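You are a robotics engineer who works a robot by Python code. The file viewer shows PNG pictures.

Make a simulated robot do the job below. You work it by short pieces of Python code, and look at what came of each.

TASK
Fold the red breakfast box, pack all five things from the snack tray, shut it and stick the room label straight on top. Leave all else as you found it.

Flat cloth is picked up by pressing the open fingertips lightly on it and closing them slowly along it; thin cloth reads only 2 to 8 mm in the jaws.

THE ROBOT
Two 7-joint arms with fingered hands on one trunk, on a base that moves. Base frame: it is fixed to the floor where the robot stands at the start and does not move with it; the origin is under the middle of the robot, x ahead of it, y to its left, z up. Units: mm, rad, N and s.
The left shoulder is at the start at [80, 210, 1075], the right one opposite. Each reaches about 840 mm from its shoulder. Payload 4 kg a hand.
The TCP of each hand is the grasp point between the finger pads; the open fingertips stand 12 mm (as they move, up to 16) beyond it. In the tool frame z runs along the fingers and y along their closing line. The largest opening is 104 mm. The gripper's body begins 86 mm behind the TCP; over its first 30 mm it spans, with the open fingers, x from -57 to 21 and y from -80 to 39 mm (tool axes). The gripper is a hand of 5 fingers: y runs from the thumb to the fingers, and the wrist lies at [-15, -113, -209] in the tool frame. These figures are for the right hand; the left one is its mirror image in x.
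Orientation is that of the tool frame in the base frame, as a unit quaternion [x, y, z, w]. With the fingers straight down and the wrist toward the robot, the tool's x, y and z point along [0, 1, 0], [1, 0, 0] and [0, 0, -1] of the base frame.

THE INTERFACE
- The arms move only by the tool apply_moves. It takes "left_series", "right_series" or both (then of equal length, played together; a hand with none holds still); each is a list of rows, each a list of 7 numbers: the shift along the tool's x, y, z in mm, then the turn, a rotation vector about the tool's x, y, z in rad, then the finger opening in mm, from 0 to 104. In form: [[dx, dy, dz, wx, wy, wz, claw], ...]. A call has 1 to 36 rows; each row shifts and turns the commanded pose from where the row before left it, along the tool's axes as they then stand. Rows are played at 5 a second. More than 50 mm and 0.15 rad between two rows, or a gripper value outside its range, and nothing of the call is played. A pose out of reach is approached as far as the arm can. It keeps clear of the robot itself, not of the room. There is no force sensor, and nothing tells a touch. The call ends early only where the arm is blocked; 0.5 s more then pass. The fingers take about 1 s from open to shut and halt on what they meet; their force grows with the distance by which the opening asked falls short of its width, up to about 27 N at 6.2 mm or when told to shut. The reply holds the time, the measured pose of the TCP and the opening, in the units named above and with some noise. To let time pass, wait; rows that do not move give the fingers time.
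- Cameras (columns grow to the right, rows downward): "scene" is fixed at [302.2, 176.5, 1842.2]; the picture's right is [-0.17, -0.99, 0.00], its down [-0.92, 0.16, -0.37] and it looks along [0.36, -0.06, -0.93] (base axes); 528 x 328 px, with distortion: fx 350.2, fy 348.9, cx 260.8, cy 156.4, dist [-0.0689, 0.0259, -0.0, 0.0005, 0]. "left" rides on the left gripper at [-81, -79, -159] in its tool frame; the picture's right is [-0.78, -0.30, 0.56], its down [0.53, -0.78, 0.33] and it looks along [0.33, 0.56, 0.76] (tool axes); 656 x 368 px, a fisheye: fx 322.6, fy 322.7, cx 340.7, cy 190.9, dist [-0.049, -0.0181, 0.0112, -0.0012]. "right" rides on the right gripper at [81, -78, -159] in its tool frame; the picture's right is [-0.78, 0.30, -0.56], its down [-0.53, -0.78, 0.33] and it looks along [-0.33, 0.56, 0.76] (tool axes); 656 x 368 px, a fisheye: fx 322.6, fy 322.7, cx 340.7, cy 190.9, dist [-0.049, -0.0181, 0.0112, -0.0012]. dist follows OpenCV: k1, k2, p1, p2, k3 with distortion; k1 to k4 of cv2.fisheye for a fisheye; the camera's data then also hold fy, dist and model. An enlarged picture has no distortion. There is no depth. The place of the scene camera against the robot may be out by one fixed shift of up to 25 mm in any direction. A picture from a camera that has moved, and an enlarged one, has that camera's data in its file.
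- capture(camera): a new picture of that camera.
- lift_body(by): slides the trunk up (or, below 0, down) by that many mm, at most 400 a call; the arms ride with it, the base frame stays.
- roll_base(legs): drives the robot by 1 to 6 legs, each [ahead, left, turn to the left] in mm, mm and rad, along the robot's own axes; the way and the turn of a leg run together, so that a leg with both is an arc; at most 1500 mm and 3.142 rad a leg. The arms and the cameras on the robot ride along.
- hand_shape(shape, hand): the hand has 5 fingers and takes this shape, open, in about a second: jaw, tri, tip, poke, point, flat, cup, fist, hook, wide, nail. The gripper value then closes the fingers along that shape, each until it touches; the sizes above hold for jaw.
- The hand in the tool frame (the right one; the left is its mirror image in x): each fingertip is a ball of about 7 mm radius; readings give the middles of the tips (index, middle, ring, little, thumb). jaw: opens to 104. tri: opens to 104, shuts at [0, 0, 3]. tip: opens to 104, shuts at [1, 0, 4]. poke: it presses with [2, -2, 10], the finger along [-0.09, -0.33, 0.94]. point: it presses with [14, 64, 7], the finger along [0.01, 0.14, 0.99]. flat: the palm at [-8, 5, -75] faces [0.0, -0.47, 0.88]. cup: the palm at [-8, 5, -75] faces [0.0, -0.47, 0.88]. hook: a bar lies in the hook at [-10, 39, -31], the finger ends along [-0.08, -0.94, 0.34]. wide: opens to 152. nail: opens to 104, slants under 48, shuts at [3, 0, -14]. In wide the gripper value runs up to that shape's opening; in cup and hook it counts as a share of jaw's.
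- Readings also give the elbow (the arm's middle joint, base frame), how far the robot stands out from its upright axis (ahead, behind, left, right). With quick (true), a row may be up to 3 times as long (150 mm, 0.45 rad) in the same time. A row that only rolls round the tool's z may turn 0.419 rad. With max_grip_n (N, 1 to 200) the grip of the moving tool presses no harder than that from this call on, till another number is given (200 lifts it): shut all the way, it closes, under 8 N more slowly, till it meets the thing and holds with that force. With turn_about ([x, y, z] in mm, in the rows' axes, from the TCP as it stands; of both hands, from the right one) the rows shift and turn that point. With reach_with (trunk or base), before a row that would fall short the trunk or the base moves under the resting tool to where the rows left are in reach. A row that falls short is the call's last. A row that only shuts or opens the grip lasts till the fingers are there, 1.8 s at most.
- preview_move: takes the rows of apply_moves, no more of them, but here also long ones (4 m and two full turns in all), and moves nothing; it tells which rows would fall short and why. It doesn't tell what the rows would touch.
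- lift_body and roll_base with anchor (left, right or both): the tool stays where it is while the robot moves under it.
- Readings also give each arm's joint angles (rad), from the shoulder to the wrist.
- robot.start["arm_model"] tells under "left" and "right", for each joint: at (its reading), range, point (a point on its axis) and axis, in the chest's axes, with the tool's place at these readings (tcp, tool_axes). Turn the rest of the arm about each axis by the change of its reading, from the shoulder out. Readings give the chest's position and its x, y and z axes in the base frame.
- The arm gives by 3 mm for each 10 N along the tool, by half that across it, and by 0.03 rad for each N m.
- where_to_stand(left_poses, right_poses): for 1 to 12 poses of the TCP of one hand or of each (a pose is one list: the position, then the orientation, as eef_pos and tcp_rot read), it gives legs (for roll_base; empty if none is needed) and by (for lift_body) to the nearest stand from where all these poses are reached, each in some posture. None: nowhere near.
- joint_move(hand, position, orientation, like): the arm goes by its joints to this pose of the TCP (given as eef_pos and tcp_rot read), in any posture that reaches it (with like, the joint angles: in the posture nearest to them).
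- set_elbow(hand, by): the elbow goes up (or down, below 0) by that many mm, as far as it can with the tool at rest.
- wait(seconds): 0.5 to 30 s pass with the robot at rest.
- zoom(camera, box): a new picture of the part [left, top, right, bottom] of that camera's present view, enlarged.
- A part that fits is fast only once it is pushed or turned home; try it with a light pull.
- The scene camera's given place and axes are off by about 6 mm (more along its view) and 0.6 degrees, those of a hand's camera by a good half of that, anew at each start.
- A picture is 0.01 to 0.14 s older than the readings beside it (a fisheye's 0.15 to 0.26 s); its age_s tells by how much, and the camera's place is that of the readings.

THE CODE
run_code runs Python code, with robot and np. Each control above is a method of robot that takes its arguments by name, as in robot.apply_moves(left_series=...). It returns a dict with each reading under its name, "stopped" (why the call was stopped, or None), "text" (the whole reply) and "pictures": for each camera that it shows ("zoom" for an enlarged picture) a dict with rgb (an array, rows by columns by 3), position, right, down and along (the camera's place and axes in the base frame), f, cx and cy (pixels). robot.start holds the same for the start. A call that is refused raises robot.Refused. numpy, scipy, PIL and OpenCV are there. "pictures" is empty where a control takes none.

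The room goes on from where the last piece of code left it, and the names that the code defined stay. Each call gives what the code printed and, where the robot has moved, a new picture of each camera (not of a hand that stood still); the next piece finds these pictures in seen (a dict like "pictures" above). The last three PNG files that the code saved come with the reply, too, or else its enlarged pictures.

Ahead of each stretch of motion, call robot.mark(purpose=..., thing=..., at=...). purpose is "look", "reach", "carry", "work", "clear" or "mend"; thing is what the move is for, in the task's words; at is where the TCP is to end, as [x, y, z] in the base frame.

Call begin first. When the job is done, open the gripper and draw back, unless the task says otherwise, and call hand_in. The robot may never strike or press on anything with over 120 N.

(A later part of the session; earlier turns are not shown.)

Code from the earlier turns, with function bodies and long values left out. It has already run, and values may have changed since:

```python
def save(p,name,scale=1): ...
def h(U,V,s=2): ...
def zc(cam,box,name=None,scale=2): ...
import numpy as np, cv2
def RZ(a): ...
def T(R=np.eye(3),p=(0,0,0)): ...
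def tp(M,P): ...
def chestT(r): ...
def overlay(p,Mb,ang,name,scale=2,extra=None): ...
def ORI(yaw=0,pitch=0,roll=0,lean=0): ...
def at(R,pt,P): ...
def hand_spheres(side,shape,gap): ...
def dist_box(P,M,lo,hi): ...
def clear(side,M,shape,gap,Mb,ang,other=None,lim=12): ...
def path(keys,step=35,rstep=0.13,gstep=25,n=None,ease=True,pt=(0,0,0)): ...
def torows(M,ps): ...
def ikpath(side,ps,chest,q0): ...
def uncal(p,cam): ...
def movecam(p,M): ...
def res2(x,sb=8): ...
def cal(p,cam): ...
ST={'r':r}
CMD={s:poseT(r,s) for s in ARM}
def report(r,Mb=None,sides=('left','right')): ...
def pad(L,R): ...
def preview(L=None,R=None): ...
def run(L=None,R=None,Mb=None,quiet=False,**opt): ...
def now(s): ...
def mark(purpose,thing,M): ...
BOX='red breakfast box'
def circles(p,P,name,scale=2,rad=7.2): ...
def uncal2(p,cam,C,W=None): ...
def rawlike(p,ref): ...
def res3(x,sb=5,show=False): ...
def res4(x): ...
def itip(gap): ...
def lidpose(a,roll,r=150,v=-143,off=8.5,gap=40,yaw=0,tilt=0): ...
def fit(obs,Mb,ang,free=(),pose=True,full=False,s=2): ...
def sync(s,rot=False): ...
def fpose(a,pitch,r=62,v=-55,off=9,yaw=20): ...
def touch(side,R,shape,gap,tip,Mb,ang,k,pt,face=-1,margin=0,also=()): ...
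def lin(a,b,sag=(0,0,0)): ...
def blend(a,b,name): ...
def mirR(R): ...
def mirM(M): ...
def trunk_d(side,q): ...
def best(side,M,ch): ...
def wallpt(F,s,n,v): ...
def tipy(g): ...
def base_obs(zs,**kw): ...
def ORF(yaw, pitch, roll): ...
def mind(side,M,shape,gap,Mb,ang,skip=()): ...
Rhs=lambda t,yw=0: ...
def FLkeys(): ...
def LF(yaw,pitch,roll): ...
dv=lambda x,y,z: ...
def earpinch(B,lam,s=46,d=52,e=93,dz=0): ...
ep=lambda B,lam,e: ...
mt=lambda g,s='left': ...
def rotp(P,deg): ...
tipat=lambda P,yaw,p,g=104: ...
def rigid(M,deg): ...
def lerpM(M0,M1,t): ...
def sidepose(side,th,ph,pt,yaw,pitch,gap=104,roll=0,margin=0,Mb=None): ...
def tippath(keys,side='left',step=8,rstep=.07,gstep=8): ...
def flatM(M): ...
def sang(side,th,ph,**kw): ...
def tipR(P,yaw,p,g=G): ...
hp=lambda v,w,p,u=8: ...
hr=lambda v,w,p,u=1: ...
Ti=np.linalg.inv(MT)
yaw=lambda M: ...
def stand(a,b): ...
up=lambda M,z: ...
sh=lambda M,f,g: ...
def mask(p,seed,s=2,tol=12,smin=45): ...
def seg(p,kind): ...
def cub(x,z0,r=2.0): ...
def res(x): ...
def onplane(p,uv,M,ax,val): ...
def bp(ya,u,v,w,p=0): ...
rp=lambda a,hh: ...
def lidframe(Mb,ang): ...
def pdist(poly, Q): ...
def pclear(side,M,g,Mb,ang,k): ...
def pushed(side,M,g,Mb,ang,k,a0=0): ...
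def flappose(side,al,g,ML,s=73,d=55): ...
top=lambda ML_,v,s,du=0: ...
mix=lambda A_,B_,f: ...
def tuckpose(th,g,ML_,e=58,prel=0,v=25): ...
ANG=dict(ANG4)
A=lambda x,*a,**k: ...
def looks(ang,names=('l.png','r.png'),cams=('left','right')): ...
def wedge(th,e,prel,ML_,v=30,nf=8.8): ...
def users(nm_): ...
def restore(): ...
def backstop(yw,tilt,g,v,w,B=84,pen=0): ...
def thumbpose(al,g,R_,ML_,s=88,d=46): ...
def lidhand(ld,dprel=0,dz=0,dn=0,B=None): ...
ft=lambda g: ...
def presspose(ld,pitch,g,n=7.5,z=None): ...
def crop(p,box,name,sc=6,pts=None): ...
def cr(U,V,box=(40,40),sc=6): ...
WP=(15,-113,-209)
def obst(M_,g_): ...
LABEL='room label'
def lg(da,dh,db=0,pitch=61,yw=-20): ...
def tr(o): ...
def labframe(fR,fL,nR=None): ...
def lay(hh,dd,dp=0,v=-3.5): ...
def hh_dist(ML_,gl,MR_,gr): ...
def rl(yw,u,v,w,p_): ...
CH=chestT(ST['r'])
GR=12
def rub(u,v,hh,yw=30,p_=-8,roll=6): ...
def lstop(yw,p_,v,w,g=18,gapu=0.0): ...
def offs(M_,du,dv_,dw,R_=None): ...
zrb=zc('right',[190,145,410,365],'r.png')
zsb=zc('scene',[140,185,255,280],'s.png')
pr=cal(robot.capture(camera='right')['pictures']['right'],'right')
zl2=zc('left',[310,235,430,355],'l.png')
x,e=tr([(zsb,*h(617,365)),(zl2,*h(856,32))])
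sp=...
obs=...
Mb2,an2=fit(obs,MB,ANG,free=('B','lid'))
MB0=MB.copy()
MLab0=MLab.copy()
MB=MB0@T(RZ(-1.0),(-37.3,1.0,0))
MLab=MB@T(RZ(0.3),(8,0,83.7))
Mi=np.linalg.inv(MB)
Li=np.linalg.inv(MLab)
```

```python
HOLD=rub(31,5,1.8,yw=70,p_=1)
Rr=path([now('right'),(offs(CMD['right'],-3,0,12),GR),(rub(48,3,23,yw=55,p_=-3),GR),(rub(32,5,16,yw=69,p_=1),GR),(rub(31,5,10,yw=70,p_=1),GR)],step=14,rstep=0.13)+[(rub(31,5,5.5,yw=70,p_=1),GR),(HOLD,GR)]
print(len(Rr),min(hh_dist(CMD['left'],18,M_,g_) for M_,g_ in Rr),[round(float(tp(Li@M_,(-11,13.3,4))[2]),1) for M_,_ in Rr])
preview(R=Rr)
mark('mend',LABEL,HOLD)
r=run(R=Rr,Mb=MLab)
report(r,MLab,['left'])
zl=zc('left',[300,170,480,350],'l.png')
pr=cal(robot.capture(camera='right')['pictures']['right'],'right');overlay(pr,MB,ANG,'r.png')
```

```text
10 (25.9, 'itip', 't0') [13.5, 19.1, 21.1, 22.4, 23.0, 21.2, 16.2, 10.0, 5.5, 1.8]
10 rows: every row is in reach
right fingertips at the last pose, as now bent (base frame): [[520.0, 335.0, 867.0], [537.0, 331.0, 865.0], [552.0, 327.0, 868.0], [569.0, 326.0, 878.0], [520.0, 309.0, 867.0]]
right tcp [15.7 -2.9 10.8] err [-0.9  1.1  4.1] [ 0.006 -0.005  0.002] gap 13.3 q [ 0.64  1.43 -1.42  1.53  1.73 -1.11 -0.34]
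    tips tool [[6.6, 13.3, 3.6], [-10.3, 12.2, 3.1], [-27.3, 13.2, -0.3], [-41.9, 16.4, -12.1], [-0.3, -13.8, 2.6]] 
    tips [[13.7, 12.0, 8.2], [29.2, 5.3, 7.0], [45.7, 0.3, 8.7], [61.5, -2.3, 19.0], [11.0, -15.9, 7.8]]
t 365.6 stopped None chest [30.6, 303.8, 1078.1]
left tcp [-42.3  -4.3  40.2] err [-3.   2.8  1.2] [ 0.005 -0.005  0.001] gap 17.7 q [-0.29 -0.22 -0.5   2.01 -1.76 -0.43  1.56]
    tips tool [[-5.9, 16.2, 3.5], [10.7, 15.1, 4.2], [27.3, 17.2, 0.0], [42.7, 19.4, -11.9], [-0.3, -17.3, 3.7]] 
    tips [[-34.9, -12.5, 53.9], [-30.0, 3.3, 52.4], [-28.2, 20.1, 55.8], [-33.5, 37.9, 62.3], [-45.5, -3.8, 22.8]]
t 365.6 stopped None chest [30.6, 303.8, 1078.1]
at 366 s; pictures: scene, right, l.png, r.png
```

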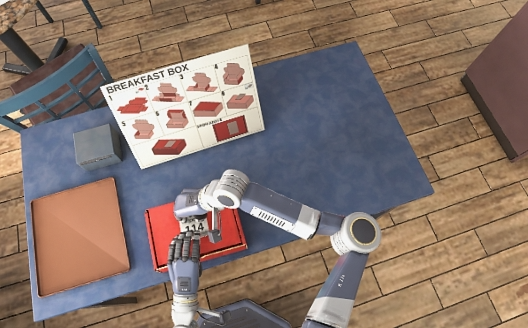

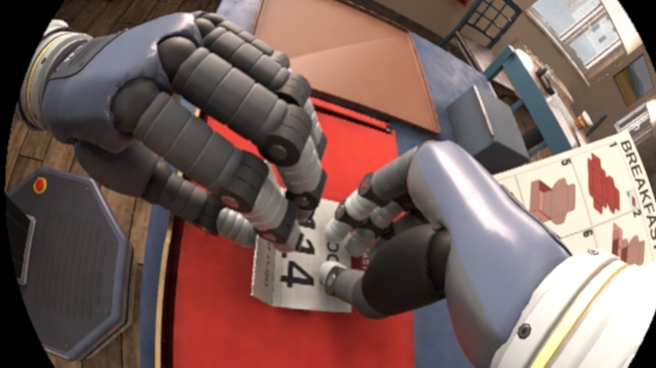

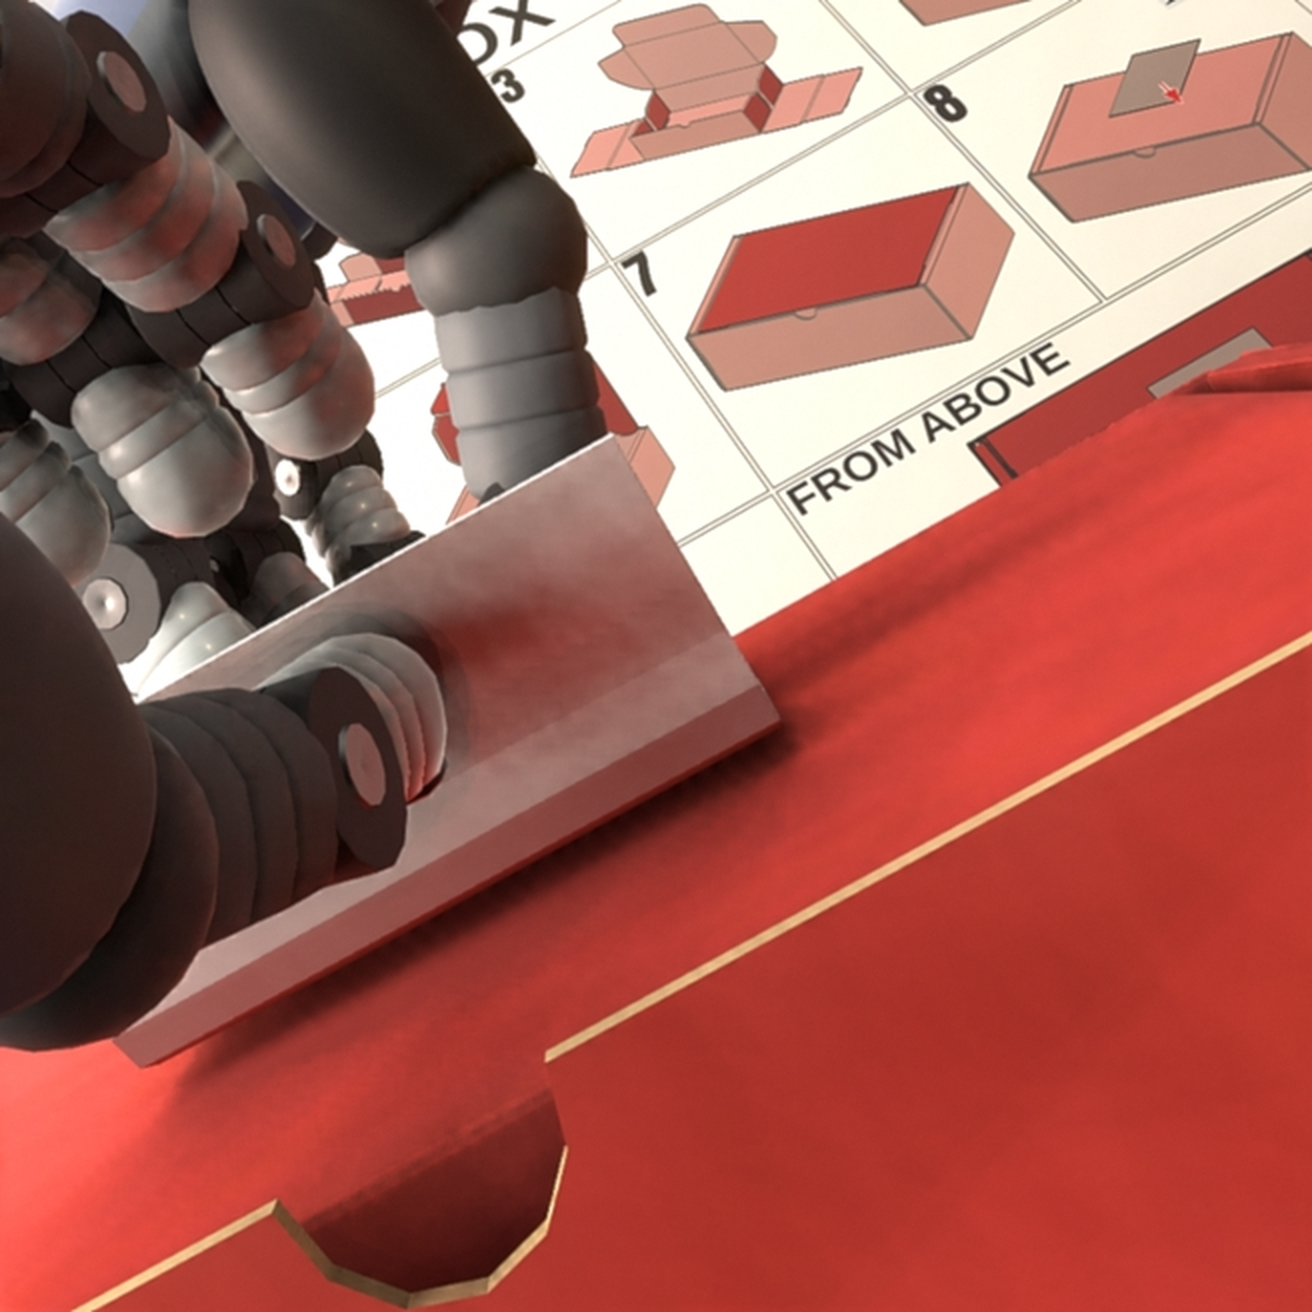

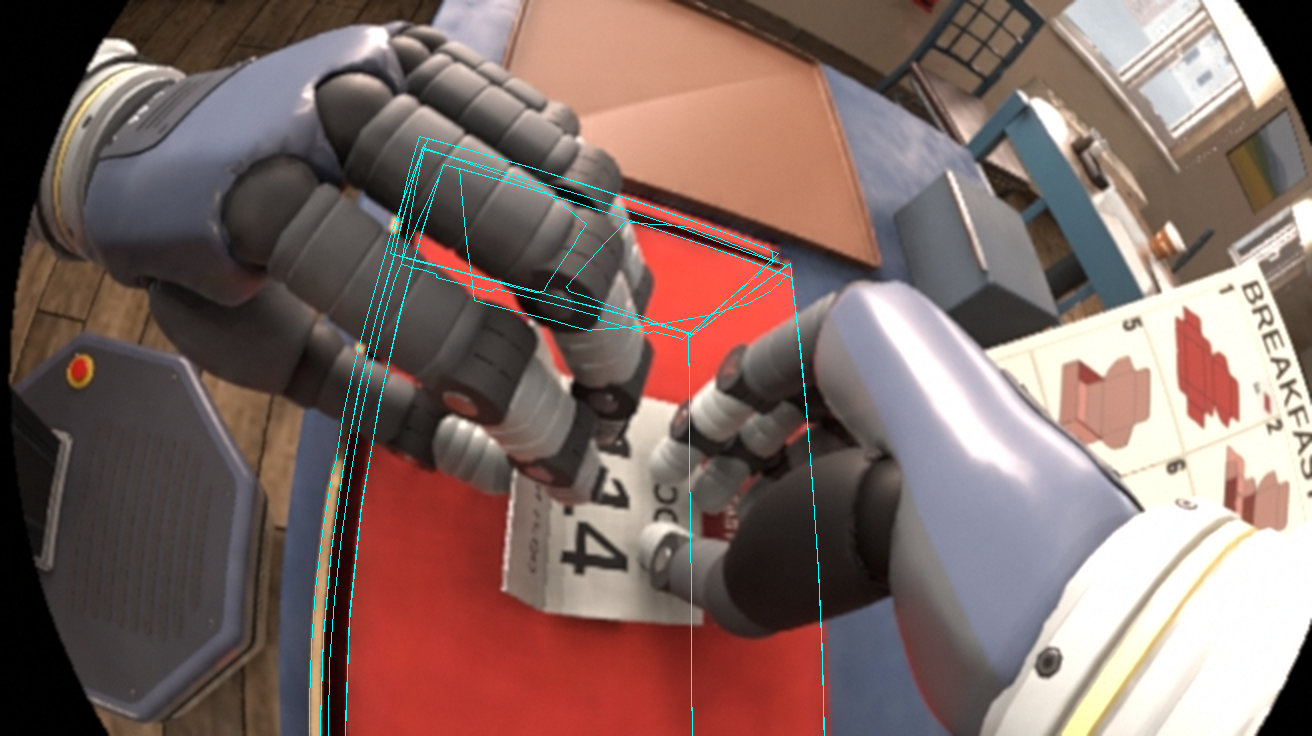

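```python
Cl2=CMD['left']
La=path([now('left'),(offs(Cl2,-16,0,0),18)],n=4)
mark('mend',LABEL,La[-1][0])
r=run(L=La,Mb=MLab)
report(r,MLab,['right'])
zrb=zc('right',[170,170,370,350],'r.png')
zl=zc('left',[300,170,480,350],'l.png')
```

```text
left tcp [-57.1  -5.   39.7] err [-1.9  2.   0.7] [ 0.004 -0.002  0.001] gap 17.7 q [-0.32 -0.26 -0.51  2.03 -1.82 -0.45  1.59]
    tips tool [[-5.9, 16.2, 3.5], [10.7, 15.1, 4.2], [27.3, 17.2, 0.0], [42.7, 19.4, -11.9], [-0.3, -17.3, 3.7]] 
    tips [[-49.7, -13.2, 53.4], [-44.8, 2.6, 51.9], [-42.9, 19.4, 55.3], [-48.2, 37.1, 61.7], [-60.4, -4.6, 22.3]]
t 367.4 stopped None chest [30.6, 303.7, 1077.9]
right tcp [15.7 -3.8 11.2] err [-0.9  0.1  4.5] [ 0.006 -0.005  0.   ] gap 13.2 q [ 0.64  1.43 -1.42  1.53  1.73 -1.11 -0.34]
    tips tool [[6.6, 13.3, 3.6], [-10.3, 12.2, 3.1], [-27.3, 13.2, -0.3], [-41.9, 16.4, -12.1], [-0.3, -13.8, 2.6]] 
    tips [[13.7, 11.1, 8.6], [29.2, 4.3, 7.4], [45.8, -0.7, 9.1], [61.5, -3.3, 19.4], [11.0, -16.7, 8.2]]
t 367.4 stopped None chest [30.6, 303.7, 1077.9]
at 367 s; pictures: scene, left, r.png, l.png
```

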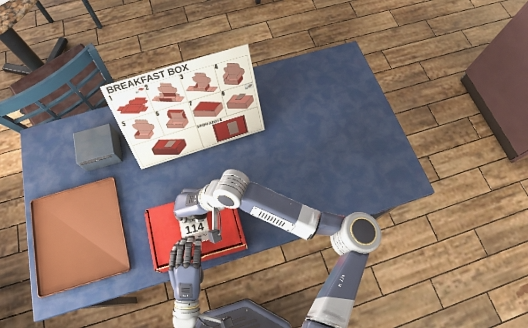

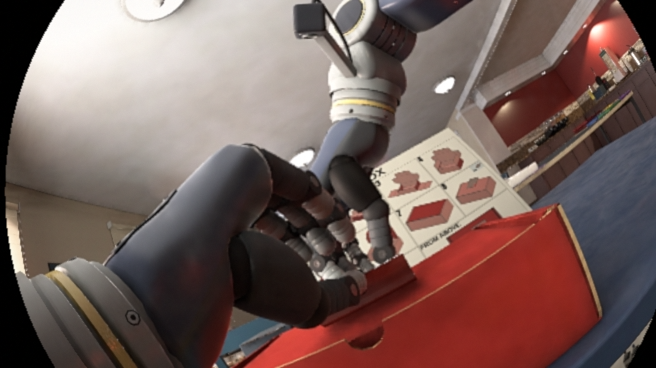

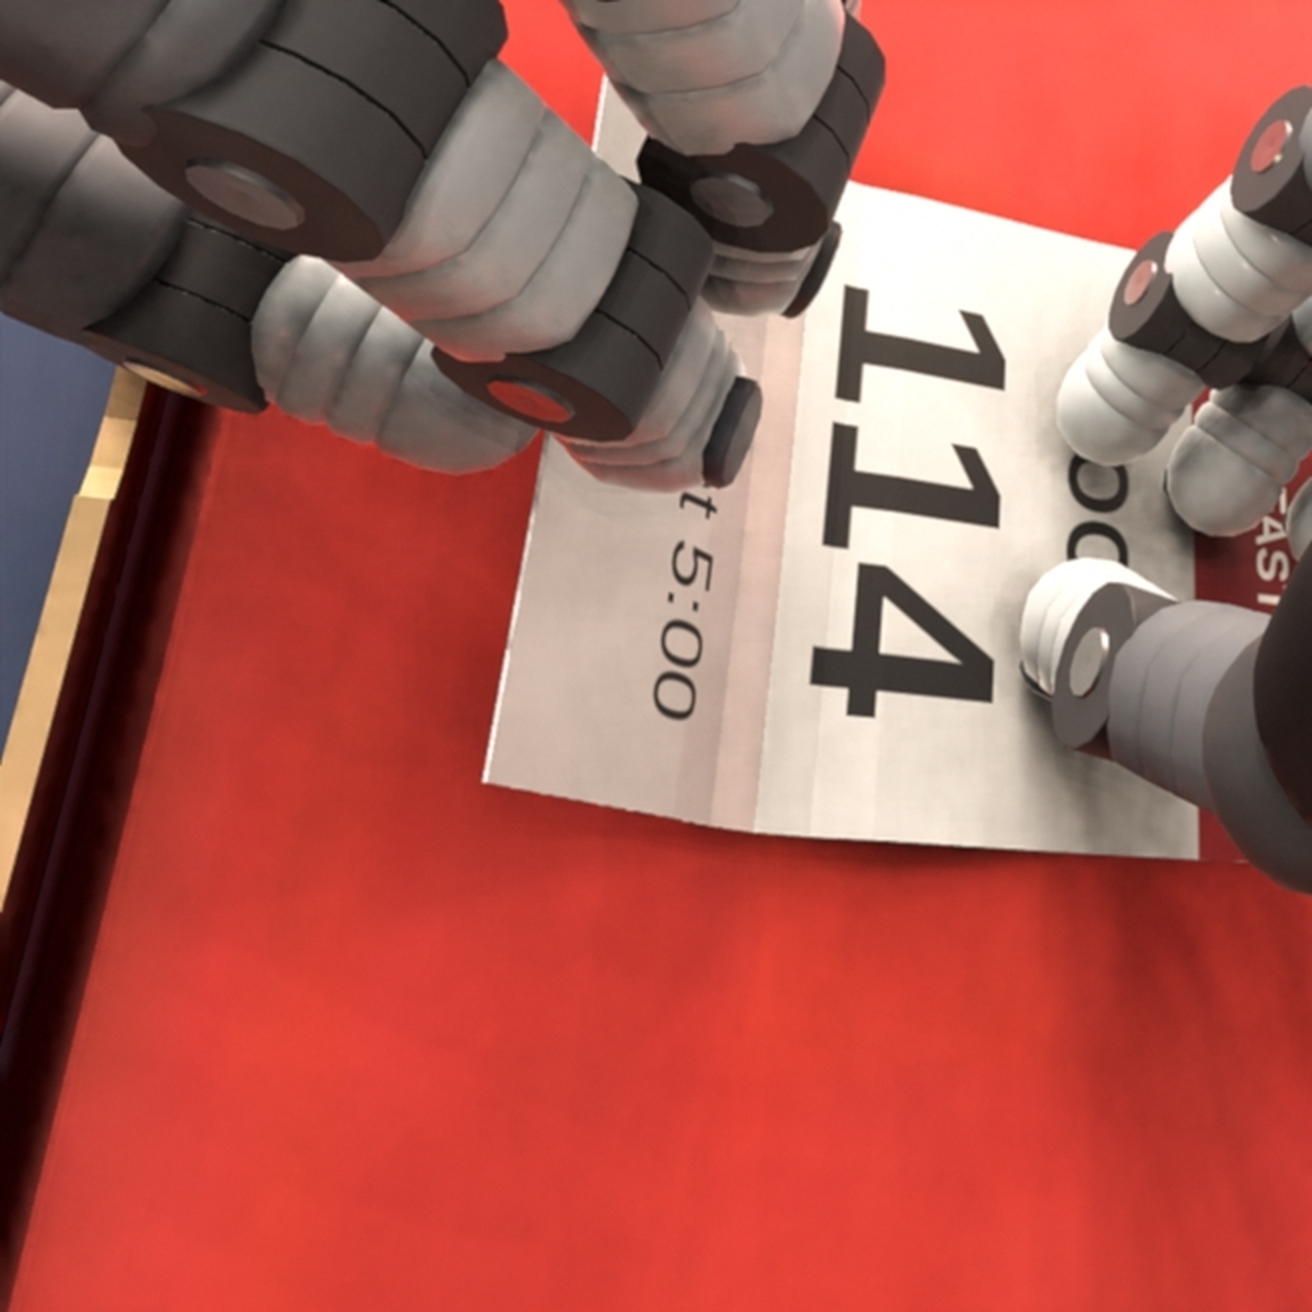

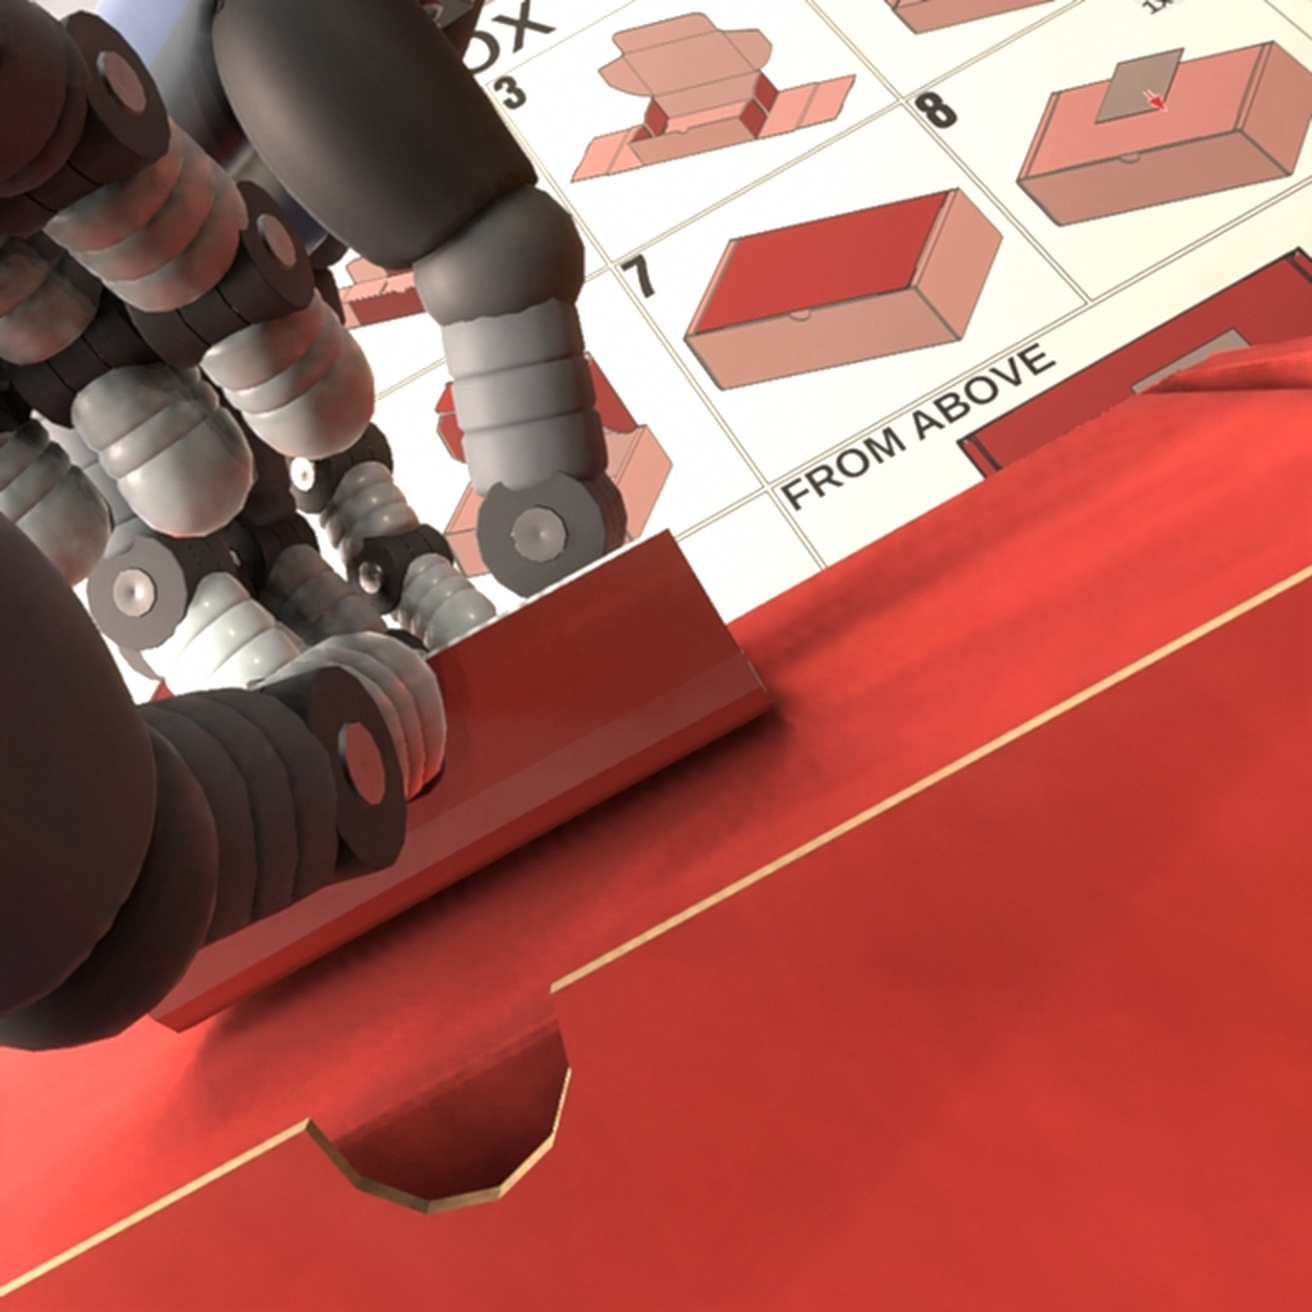

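```python
CH=chestT(ST['r'])
def lstop2(yw,p_,v,w,g=18,gapu=0.0):
    R_=ORI(yw,p_);S_,n_=hand_spheres('left','jaw',g);Q_=S_[:,:3]@R_.T;m_=np.where((Q_[:,2]+w-S_[:,3])<85)[0];k_=m_[(Q_[m_,0]+S_[m_,3]).argmax()]
    return MB@T(R_,(-82.4-gapu-Q_[k_,0]-S_[k_,3],v-Q_[k_,1],w)),n_[k_],Q_[k_,2]+w
for yw,p_,w_ in ((-18,62,52),(-26,58,51),(-30,50,55),(-35,55,52),(-40,45,58),(-22,45,58)):
    M_,nm,wc=lstop2(yw,p_,0,w_)
    S_,n_=hand_spheres('left','jaw',18);Q_=tp(Ti@offs(M_,35,0,0),S_[:,:3]);m_=Q_[:,0]+S_[:,3]>0
    print(yw,p_,nm,round(wc),tp(Mi,M_[:3,3]).round(0),best('left',offs(M_,-8,0,0),CH),best('left',offs(M_,35,0,0),CH),tp(Ti@M_,WP).round(0),'low over table',(Q_[m_,2]-S_[m_,3]).min().round(0))
    kl=[now('left'),(offs(CMD['left'],-38,0,-2,mix(CMD['left'][:3,:3],M_[:3,:3],.45)),18),(offs(M_,-11,0,28,mix(CMD['left'][:3,:3],M_[:3,:3],.9)),18),(offs(M_,-4,0,3),18),(M_,18)]
    Ll=path(kl,step=15);print('   ',robot.preview_move(left_series=torows(CMD['left'],Ll))['text'].split('\n')[0])
```

```text
-18 62 rtip 67 [-106.  -23.   52.] body body [-216.  817.   50.] low over table 29.0
    every row is in reach
-26 58 rtip 65 [-110.  -21.   51.] body body [-203.  849.   66.] low over table 28.0
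    every row is in reach
-30 50 rtip 68 [-113.  -18.   55.] body 0.46 [-193.  863.  103.] low over table 33.0
    every row is in reach
-35 55 ltip 74 [-113.  -35.   52.] body 0.54 [-185.  864.   79.] low over table 29.0
    every row is in reach
-40 45 ltip 80 [-119.  -30.   58.] body 0.42 [-170.  879.  126.] low over table 37.0
    every row is in reach
-22 45 rtip 70 [-111.  -21.   58.] body body [-204.  831.  126.] low over table 37.0
    every row is in reach
at 367 s; pictures: scene
```

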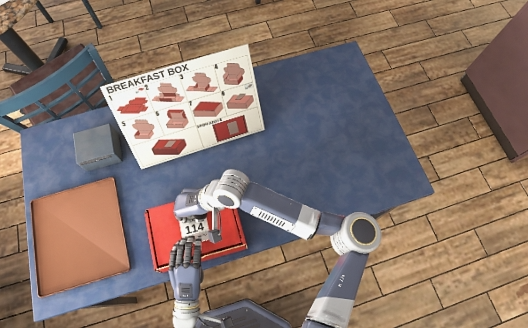

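```python
def lside(yw,p_,u,w,g=18,gapv=0.0):
    R_=ORI(yw,p_);S_,n_=hand_spheres('left','jaw',g);Q_=S_[:,:3]@R_.T;m_=np.where((Q_[:,2]+w-S_[:,3])<85)[0];k_=m_[(Q_[m_,1]-S_[m_,3]).argmin()]
    return MB@T(R_,(u-Q_[k_,0],127.1+gapv-Q_[k_,1]+S_[k_,3],w)),n_[k_],Q_[k_,2]+w
for yw,p_ in ((-70,55),(-80,55),(-60,55),(-80,50)):
    M_,nm,wc=lside(yw,p_,4,50)
    print(yw,p_,nm,round(wc),tp(Mi,M_[:3,3]).round(0),best('left',M_,CH),tp(Ti@M_,WP).round(0),obst(M_,18)['table'],tp(Mi@M_,A([[-6,16.3,4],[11,16.3,4],[27,17,0],[0,-16.5,3]])).round(0).tolist())
LS=lside(-75,54,4,50,gapv=-1.0)[0]
Ra_,Rb_=CMD['left'][:3,:3],LS[:3,:3]
kl=[now('left'),(offs(CMD['left'],-14,8,5,mix(Ra_,Rb_,.06)),18),(T(mix(Ra_,Rb_,.4),tp(MB,(-62,75,133))),18),(T(mix(Ra_,Rb_,.8),tp(MB,(-30,158,112))),18),(offs(LS,-3,16,14),18),(offs(LS,0,3,0),18),(LS,18)]
Ll=path(kl,step=22)
for M_,g_ in Ll: print(tp(Mi,M_[:3,3]).round(0),clear('left',M_,'jaw',g_,MB,ANG,lim=20)[:2],hh_dist(M_,g_,CMD['right'],GR),tp(Ti@M_,WP).round(0))
preview(L=Ll)
```

```text
-70 55 itip 61 [  5. 148.  50.] 0.65 [  64. 1115.   77.] ('wrist', 19) [[4.0, 134.0, 61.0], [20.0, 140.0, 61.0], [34.0, 148.0, 64.0], [3.0, 154.0, 35.0]]
-80 55 itip 61 [  8. 147.  50.] 0.52 [ 107. 1121.   77.] ('wrist', 19) [[4.0, 134.0, 61.0], [21.0, 137.0, 61.0], [36.0, 142.0, 64.0], [6.0, 154.0, 35.0]]
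-60 55 itip 61 [  3. 148.  50.] 0.68 [  22. 1102.   77.] ('wrist', 19) [[4.0, 134.0, 61.0], [19.0, 142.0, 61.0], [31.0, 153.0, 64.0], [-1.0, 154.0, 35.0]]
-80 50 itip 60 [  8. 148.  50.] 0.56 [ 107. 1119.   98.] ('ttip', 28) [[4.0, 134.0, 60.0], [21.0, 137.0, 60.0], [36.0, 142.0, 63.0], [6.0, 156.0, 35.0]]
[-58.  -2. 126.] [('F', 't2', 17.8), ('lid', 't2', 18.0)] (52.8, 'itip', 't0') [-166.  837.  104.]
[-63.  12. 130.] [] (61.8, 'rtip', 'palm') [-161.  871.  112.]
[-64.  35. 132.] [] (66.5, 'mtip', 'palm') [-147.  915.  120.]
[-63.  60. 133.] [] (73.2, 'mtip', 'i0') [-130.  959.  126.]
[-61.  83. 133.] [] (82.4, 'mtip', 'i0') [-110.  999.  132.]
[-56. 107. 130.] [] (93.7, 'mtip', 'i0') [ -84. 1039.  136.]
[-47. 131. 125.] [('oL', 'ttip', 19.7), ('sL', 'ttip', 19.7)] (106.2, 'itip', 'i1') [ -54. 1077.  137.]
[-37. 150. 118.] [] (115.9, 'itip', 'i1') [ -21. 1106.  136.]
[-28. 159. 110.] [] (119.1, 'itip', 'i1') [  11. 1122.  133.]
[-15. 162.  94.] [] (117.8, 'itip', 'i1') [  40. 1129.  120.]
[ -1. 163.  73.] [('oL', 'itip', 15.0), ('sL', 'itip', 15.0)] (119.2, 'itip', 'i1') [  71. 1133.  103.]
[  6. 157.  54.] [('eBL', 'itip', 13.1), ('eFL', 'itip', 13.0)] (118.4, 'm2', 'i1') [  85. 1128.   85.]
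[  6. 147.  50.] [('lid', 'i2', 17.5), ('dL', 'itip', 12.9)] (110.0, 'm2', 'i1') [  85. 1118.   81.]
13 rows: every row is in reach
left fingertips at the last pose, as now bent (base frame): [[489.0, 458.0, 840.0], [505.0, 463.0, 840.0], [519.0, 471.0, 844.0], [531.0, 484.0, 852.0], [488.0, 479.0, 814.0]]
at 367 s; pictures: scene
```

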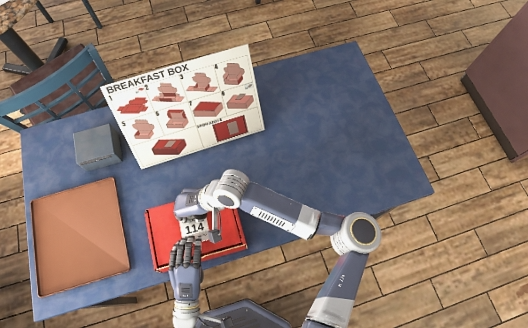

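```python
LS,nm,wc=lside(-76,47,4,53,gapv=-1.2);print(nm,wc,tp(Ti@LS,WP).round(0))
Ra_,Rb_=CMD['left'][:3,:3],LS[:3,:3]
kl=[now('left'),(offs(CMD['left'],-10,0,1),18),(offs(CMD['left'],-17,14,7,mix(Ra_,Rb_,.08)),18),(T(mix(Ra_,Rb_,.4),tp(MB,(-64,78,135))),18),(T(mix(Ra_,Rb_,.8),tp(MB,(-30,160,114))),18),(offs(LS,-3,16,14),18),(offs(LS,0,3,0),18),(LS,18)]
Ll=path(kl,step=19)
print([tp(Mi,M_[:3,3]).round(0).tolist() for M_,_ in Ll]);print([clear('left',M_,'jaw',18,MB,ANG,lim=14)[:1] for M_,_ in Ll])
preview(L=Ll)
mark('reach',BOX,LS)
r=run(L=Ll,Mb=MB)
report(r,MLab,['right']);print(tp(Ti,r['left_elbow']))
zrb=zc('right',[150,150,370,350],'r.png')
pr=cal(robot.capture(camera='right')['pictures']['right'],'right');overlay(pr,MB,ANG,'r2.png')
```

```text
itip 62.028413739181275 [  90. 1114.  113.]
[[-56.0, -7.0, 124.0], [-64.0, 7.0, 130.0], [-65.0, 24.0, 132.0], [-66.0, 42.0, 134.0], [-65.0, 61.0, 135.0], [-64.0, 79.0, 135.0], [-61.0, 98.0, 134.0], [-55.0, 118.0, 131.0], [-47.0, 137.0, 126.0], [-38.0, 152.0, 121.0], [-30.0, 160.0, 114.0], [-20.0, 162.0, 104.0], [-8.0, 164.0, 87.0], [2.0, 164.0, 71.0], [6.0, 156.0, 55.0], [6.0, 148.0, 53.0]]
[[], [], [], [], [], [], [], [], [], [], [], [], [], [], [('eBL', 'itip', 11.2)], [('dL', 'itip', 12.5)]]
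16 rows: every row is in reach
left fingertips at the last pose, as now bent (base frame): [[489.0, 457.0, 842.0], [505.0, 463.0, 842.0], [520.0, 470.0, 845.0], [532.0, 482.0, 855.0], [487.0, 481.0, 818.0]]
left tcp [  5.6 148.6  53.7] err [-0.8  0.8  0.7] [ 0.    -0.002  0.002] gap 17.3 q [ 0.31  0.41  0.04  1.44 -1.65  1.74  1.83]
    tips tool [[-5.7, 15.3, 3.6], [10.7, 15.1, 4.2], [27.3, 17.2, 0.0], [42.7, 19.4, -11.9], [-0.3, -17.3, 3.7]] 
    tips [[3.3, 134.5, 62.4], [19.2, 138.2, 61.9], [34.9, 143.9, 66.3], [48.1, 154.6, 76.1], [3.1, 157.4, 38.5]]
t 371.5 stopped None chest [30.0, 304.9, 1075.2]
right tcp [15.3 -3.7 11.3] err [-1.2  0.3  4.6] [ 0.005 -0.009  0.   ] gap 11.4 q [ 0.64  1.43 -1.41  1.54  1.73 -1.12 -0.34]
    tips tool [[6.6, 13.3, 3.6], [-10.7, 12.4, 3.9], [-27.3, 13.2, -0.3], [-41.9, 16.4, -12.1], [-1.2, -13.9, 2.8]] 
    tips [[13.4, 11.2, 8.7], [29.2, 4.6, 6.7], [45.4, -0.5, 9.3], [61.1, -3.1, 19.7], [11.4, -17.0, 8.0]]
t 371.5 stopped None chest [30.0, 304.9, 1075.2]
[-178.45668013 1019.46655207   13.9       ]
at 372 s; pictures: scene, left, r.png, r2.png
```

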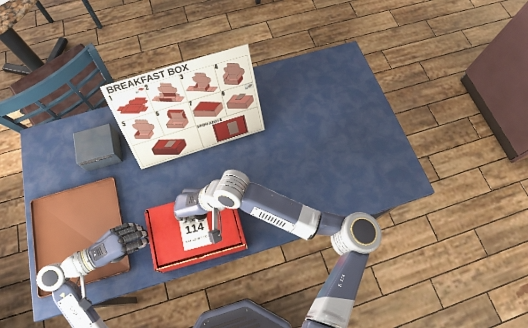

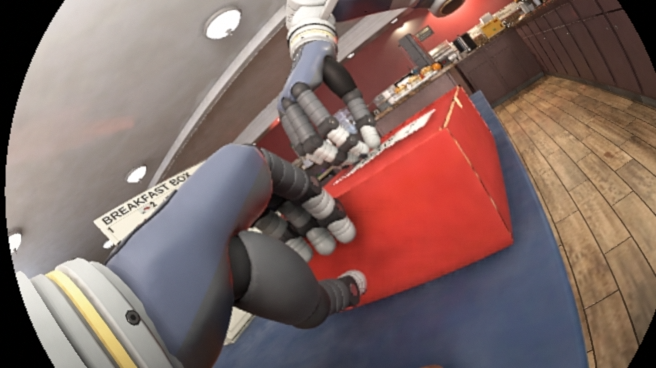

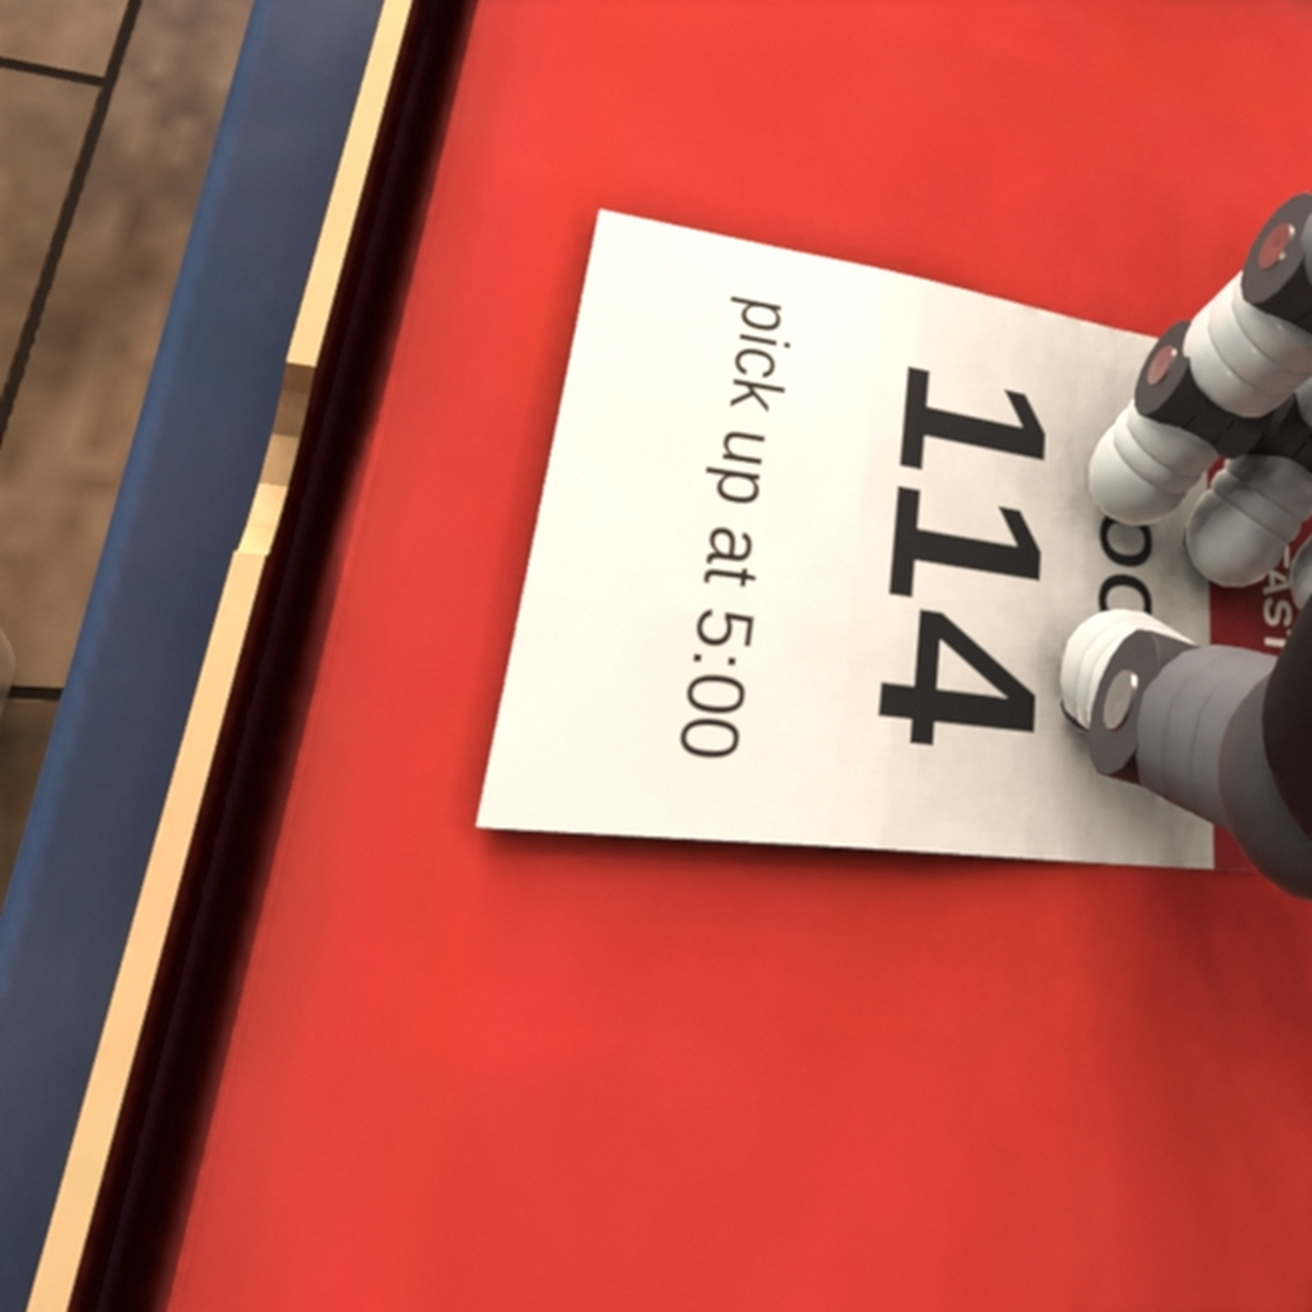

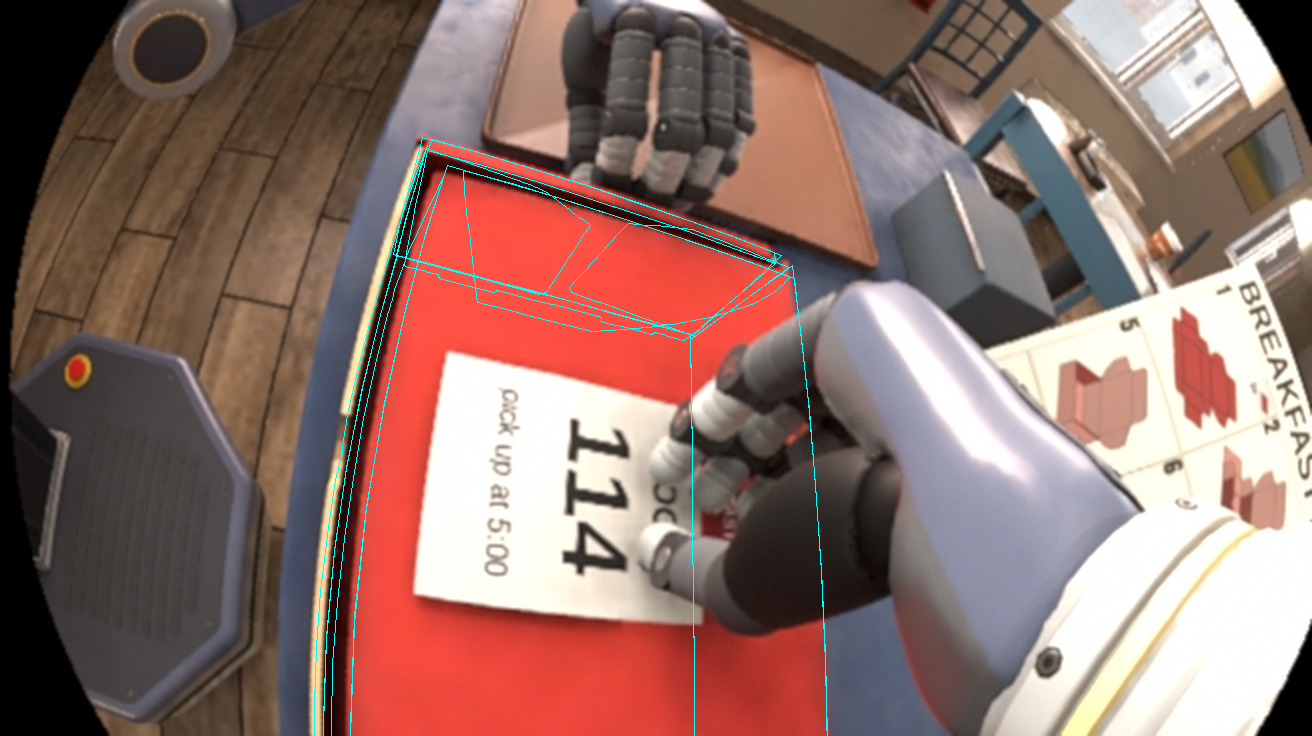

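```python
print(onplane(zrb,(600,209),MLab,2,2).round(1),onplane(zrb,(476,827),MLab,2,2).round(1))
YW,PT=84,-7
def rb(u,v,hh): return rub(u,v,hh,yw=YW,p_=PT)
print(tp(Li@rb(0,0,7.3),A([[6,GR/2+7.3,4],[-11,GR/2+7.3,4],[-27,GR/2+8,0],[0,-GR/2-7.5,3]])).round(1))
print([best('right',rb(u_,v_,3),CH) for u_ in (35,-3,-41) for v_ in (-30,26)])
def stroke(u,hh,frm):
    v0,v1=-29,25
    k_=[frm]+[(offs(frm[0],0,-4,13),GR),(rb(u,v0+7,20),GR),(rb(u,v0,11),GR)]
    return path(k_,step=19,rstep=0.13)+[(rb(u,v0,hh+2),GR)]+path([(rb(u,v0,hh+2),GR),(rb(u,v0+3,hh),GR),(rb(u,v1,hh),GR)],step=11)
S1_=stroke(35,3.0,now('right'))
print(len(S1_),[tp(Li@M_,(-11,13.3,4)).round(0).tolist() for M_,_ in S1_]);preview(R=S1_)
print(hh_dist(CMD['left'],18,rb(-41,25,1),GR))
```

```text
[-60.8  36.3   2. ] [-61.5 -38.    2. ]
[[-16.8   2.    9.1]
 [ -0.   -0.    7.3]
 [ 16.3  -0.7   9.5]
 [-13.5 -25.1  12.7]]
['0.63', '0.65', '0.65', '0.68', '0.68', '0.70']
12 [[31.0, 3.0, 11.0], [32.0, -4.0, 18.0], [34.0, -14.0, 20.0], [35.0, -24.0, 19.0], [35.0, -29.0, 11.0], [35.0, -29.0, 5.0], [35.0, -24.0, 3.0], [35.0, -14.0, 3.0], [35.0, -4.0, 3.0], [35.0, 7.0, 3.0], [35.0, 19.0, 3.0], [35.0, 25.0, 3.0]]
12 rows: every row is in reach
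right fingertips at the last pose, as now bent (base frame): [[522.0, 352.0, 868.0], [539.0, 351.0, 866.0], [555.0, 351.0, 869.0], [571.0, 355.0, 879.0], [529.0, 325.0, 872.0]]
(81.8, 'i1', 'm1')
at 372 s; pictures: scene
```

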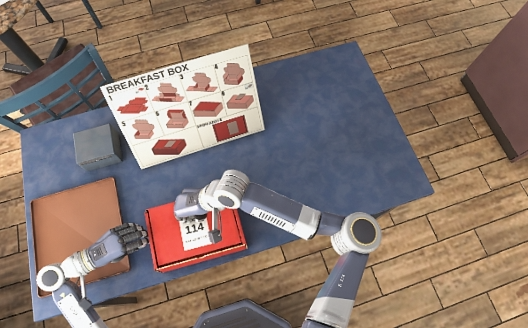

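```python
mark('work',LABEL,S1_[-1][0])
r=run(R=S1_,Mb=MLab)
report(r,MB,['left'])
pr=cal(robot.capture(camera='right')['pictures']['right'],'right');overlay(pr,MB,ANG,'r2.png',extra=tp(MLab,A([[53,36,1],[53,-39,1],[-61,36,1],[-61,-39,1]])))
```

```text
right tcp [22.2 13.2 11.8] err [-1.  -0.4  2.1] [ 0.001 -0.003  0.001] gap 12.2 q [ 0.43  1.49 -1.4   1.31  1.81 -1.32 -0.56]
    tips tool [[6.4, 14.3, 3.3], [-10.3, 12.3, 3.4], [-28.3, 13.4, 0.1], [-41.9, 16.4, -12.1], [0.1, -13.4, 3.2]] 
    tips [[17.0, 27.7, 7.5], [33.3, 23.8, 5.9], [51.5, 23.2, 7.2], [66.7, 25.9, 17.6], [20.3, -0.3, 10.3]]
t 374.4 stopped None chest [30.7, 304.9, 1078.8]
left tcp [  5.5 148.7  53.2] err [-0.9  0.9  0.2] [ 0.    -0.002  0.002] gap 17.3 q [ 0.31  0.41  0.04  1.43 -1.65  1.74  1.82]
    tips tool [[-6.0, 15.8, 4.1], [10.7, 15.1, 4.2], [27.3, 17.2, 0.0], [42.7, 19.4, -11.9], [-0.3, -17.3, 3.7]] 
    tips [[3.0, 133.9, 62.0], [19.1, 138.4, 61.4], [34.8, 144.0, 65.8], [48.0, 154.7, 75.6], [3.0, 157.5, 38.0]]
t 374.4 stopped None chest [30.7, 304.9, 1078.8]
at 374 s; pictures: scene, right, r2.png
```

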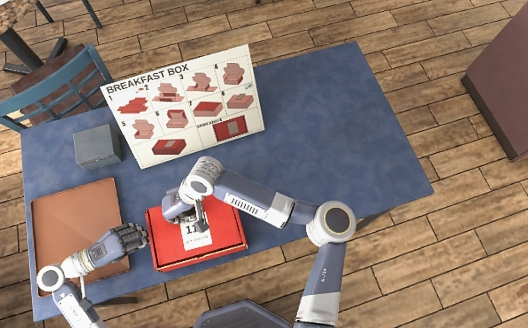

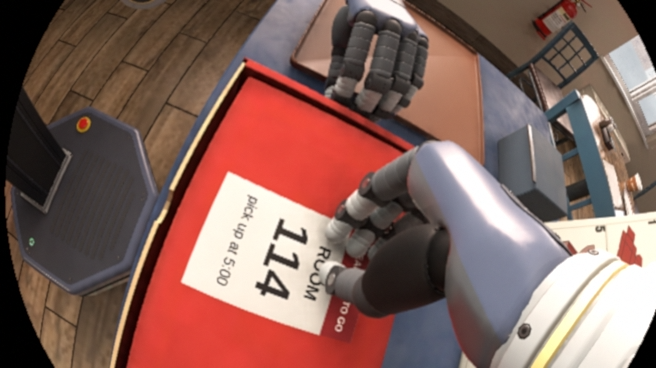

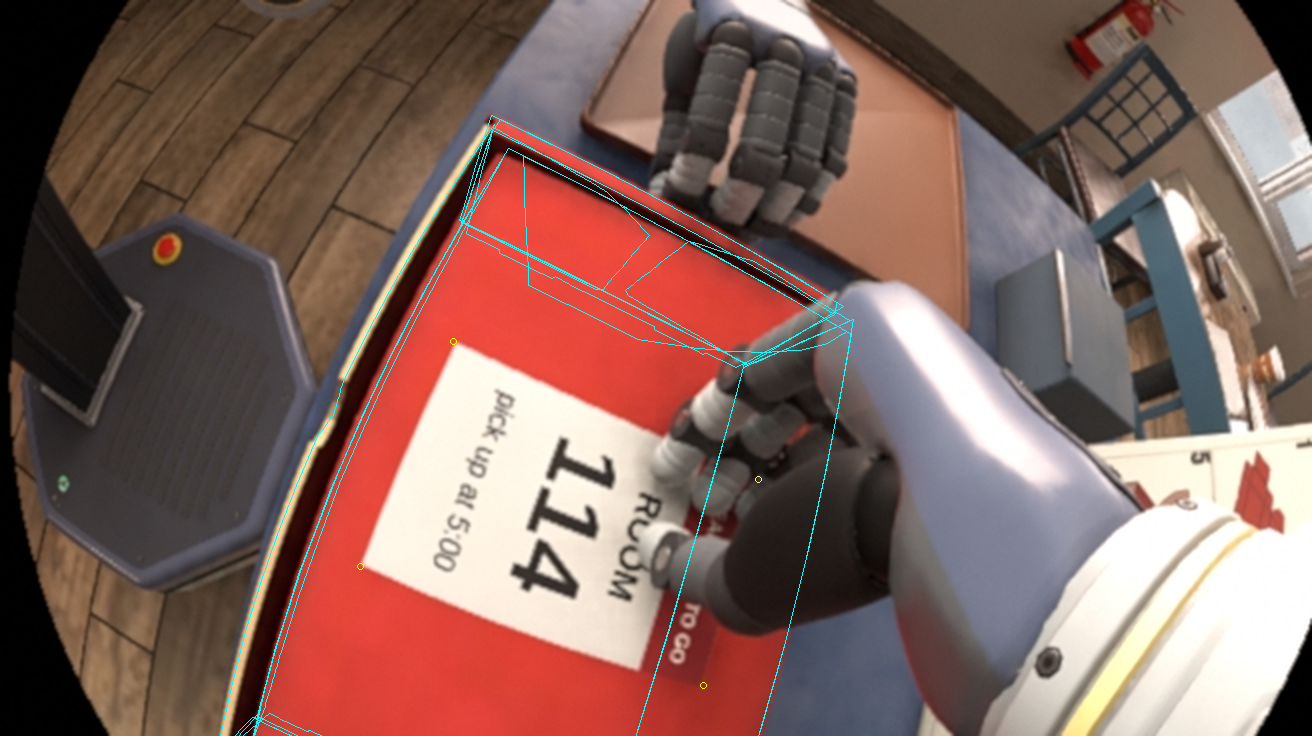

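```python
S2_=stroke(-3,0.8,now('right'));S3_=stroke(-41,-0.5,S2_[-1])
print(len(S2_),len(S3_),[tp(Li@M_,(-11,13.3,4)).round(0).tolist() for M_,_ in S2_+S3_]);preview(R=S2_+S3_)
mark('work',LABEL,S3_[-1][0])
r=run(R=S2_+S3_,Mb=MLab)
report(r,MB,['left'])
pr=cal(robot.capture(camera='right')['pictures']['right'],'right');overlay(pr,MB,ANG,'r2.png',extra=tp(MLab,A([[53,36,1],[53,-39,1],[-61,36,1],[-61,-39,1]])))
zl=zc('left',[300,60,500,230],'l.png')
```

```text
13 13 [[35.0, 23.0, 13.0], [31.0, 15.0, 18.0], [17.0, 2.0, 19.0], [3.0, -12.0, 20.0], [-3.0, -24.0, 19.0], [-3.0, -29.0, 11.0], [-3.0, -29.0, 3.0], [-3.0, -24.0, 1.0], [-3.0, -14.0, 1.0], [-3.0, -4.0, 1.0], [-3.0, 7.0, 1.0], [-3.0, 19.0, 1.0], [-3.0, 25.0, 1.0], [-3.0, 23.0, 10.0], [-7.0, 15.0, 16.0], [-21.0, 2.0, 18.0], [-35.0, -12.0, 20.0], [-41.0, -24.0, 19.0], [-41.0, -29.0, 11.0], [-41.0, -29.0, 1.0], [-41.0, -24.0, -1.0], [-41.0, -14.0, -1.0], [-41.0, -4.0, -1.0], [-41.0, 7.0, -1.0], [-41.0, 19.0, -1.0], [-41.0, 25.0, -1.0]]
26 rows: every row is in reach
right fingertips at the last pose, as now bent (base frame): [[446.0, 345.0, 865.0], [463.0, 343.0, 864.0], [480.0, 345.0, 865.0], [496.0, 348.0, 875.0], [452.0, 319.0, 868.0]]
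right tcp [-53.5  11.6  10.2] err [-0.7 -2.   4. ] [ 0.    -0.007 -0.001] gap 11.4 q [ 0.56  1.48 -1.43  1.65  1.75 -1.25 -0.35]
    tips tool [[6.0, 12.5, 4.2], [-11.3, 10.7, 2.2], [-28.3, 13.4, 0.1], [-41.9, 16.4, -12.1], [0.3, -13.6, 3.0]] 
    tips [[-58.6, 24.2, 5.1], [-41.4, 20.6, 5.6], [-24.1, 21.5, 5.8], [-9.0, 24.2, 16.1], [-55.5, -2.1, 8.9]]
t 380.1 stopped None chest [30.2, 304.4, 1079.2]
left tcp [  5.4 148.2  53.2] err [-1.1  0.4  0.2] [ 0.    -0.002  0.002] gap 17.9 q [ 0.31  0.41  0.04  1.43 -1.65  1.74  1.82]
    tips tool [[-6.0, 15.8, 4.1], [10.7, 15.1, 4.2], [27.3, 17.2, 0.0], [42.7, 19.4, -11.9], [-0.3, -17.3, 3.7]] 
    tips [[2.9, 133.4, 62.0], [19.0, 137.9, 61.4], [34.7, 143.5, 65.8], [47.8, 154.3, 75.6], [2.9, 157.0, 38.0]]
t 380.1 stopped None chest [30.2, 304.4, 1079.2]
at 380 s; pictures: scene, right, r2.png, l.png
```

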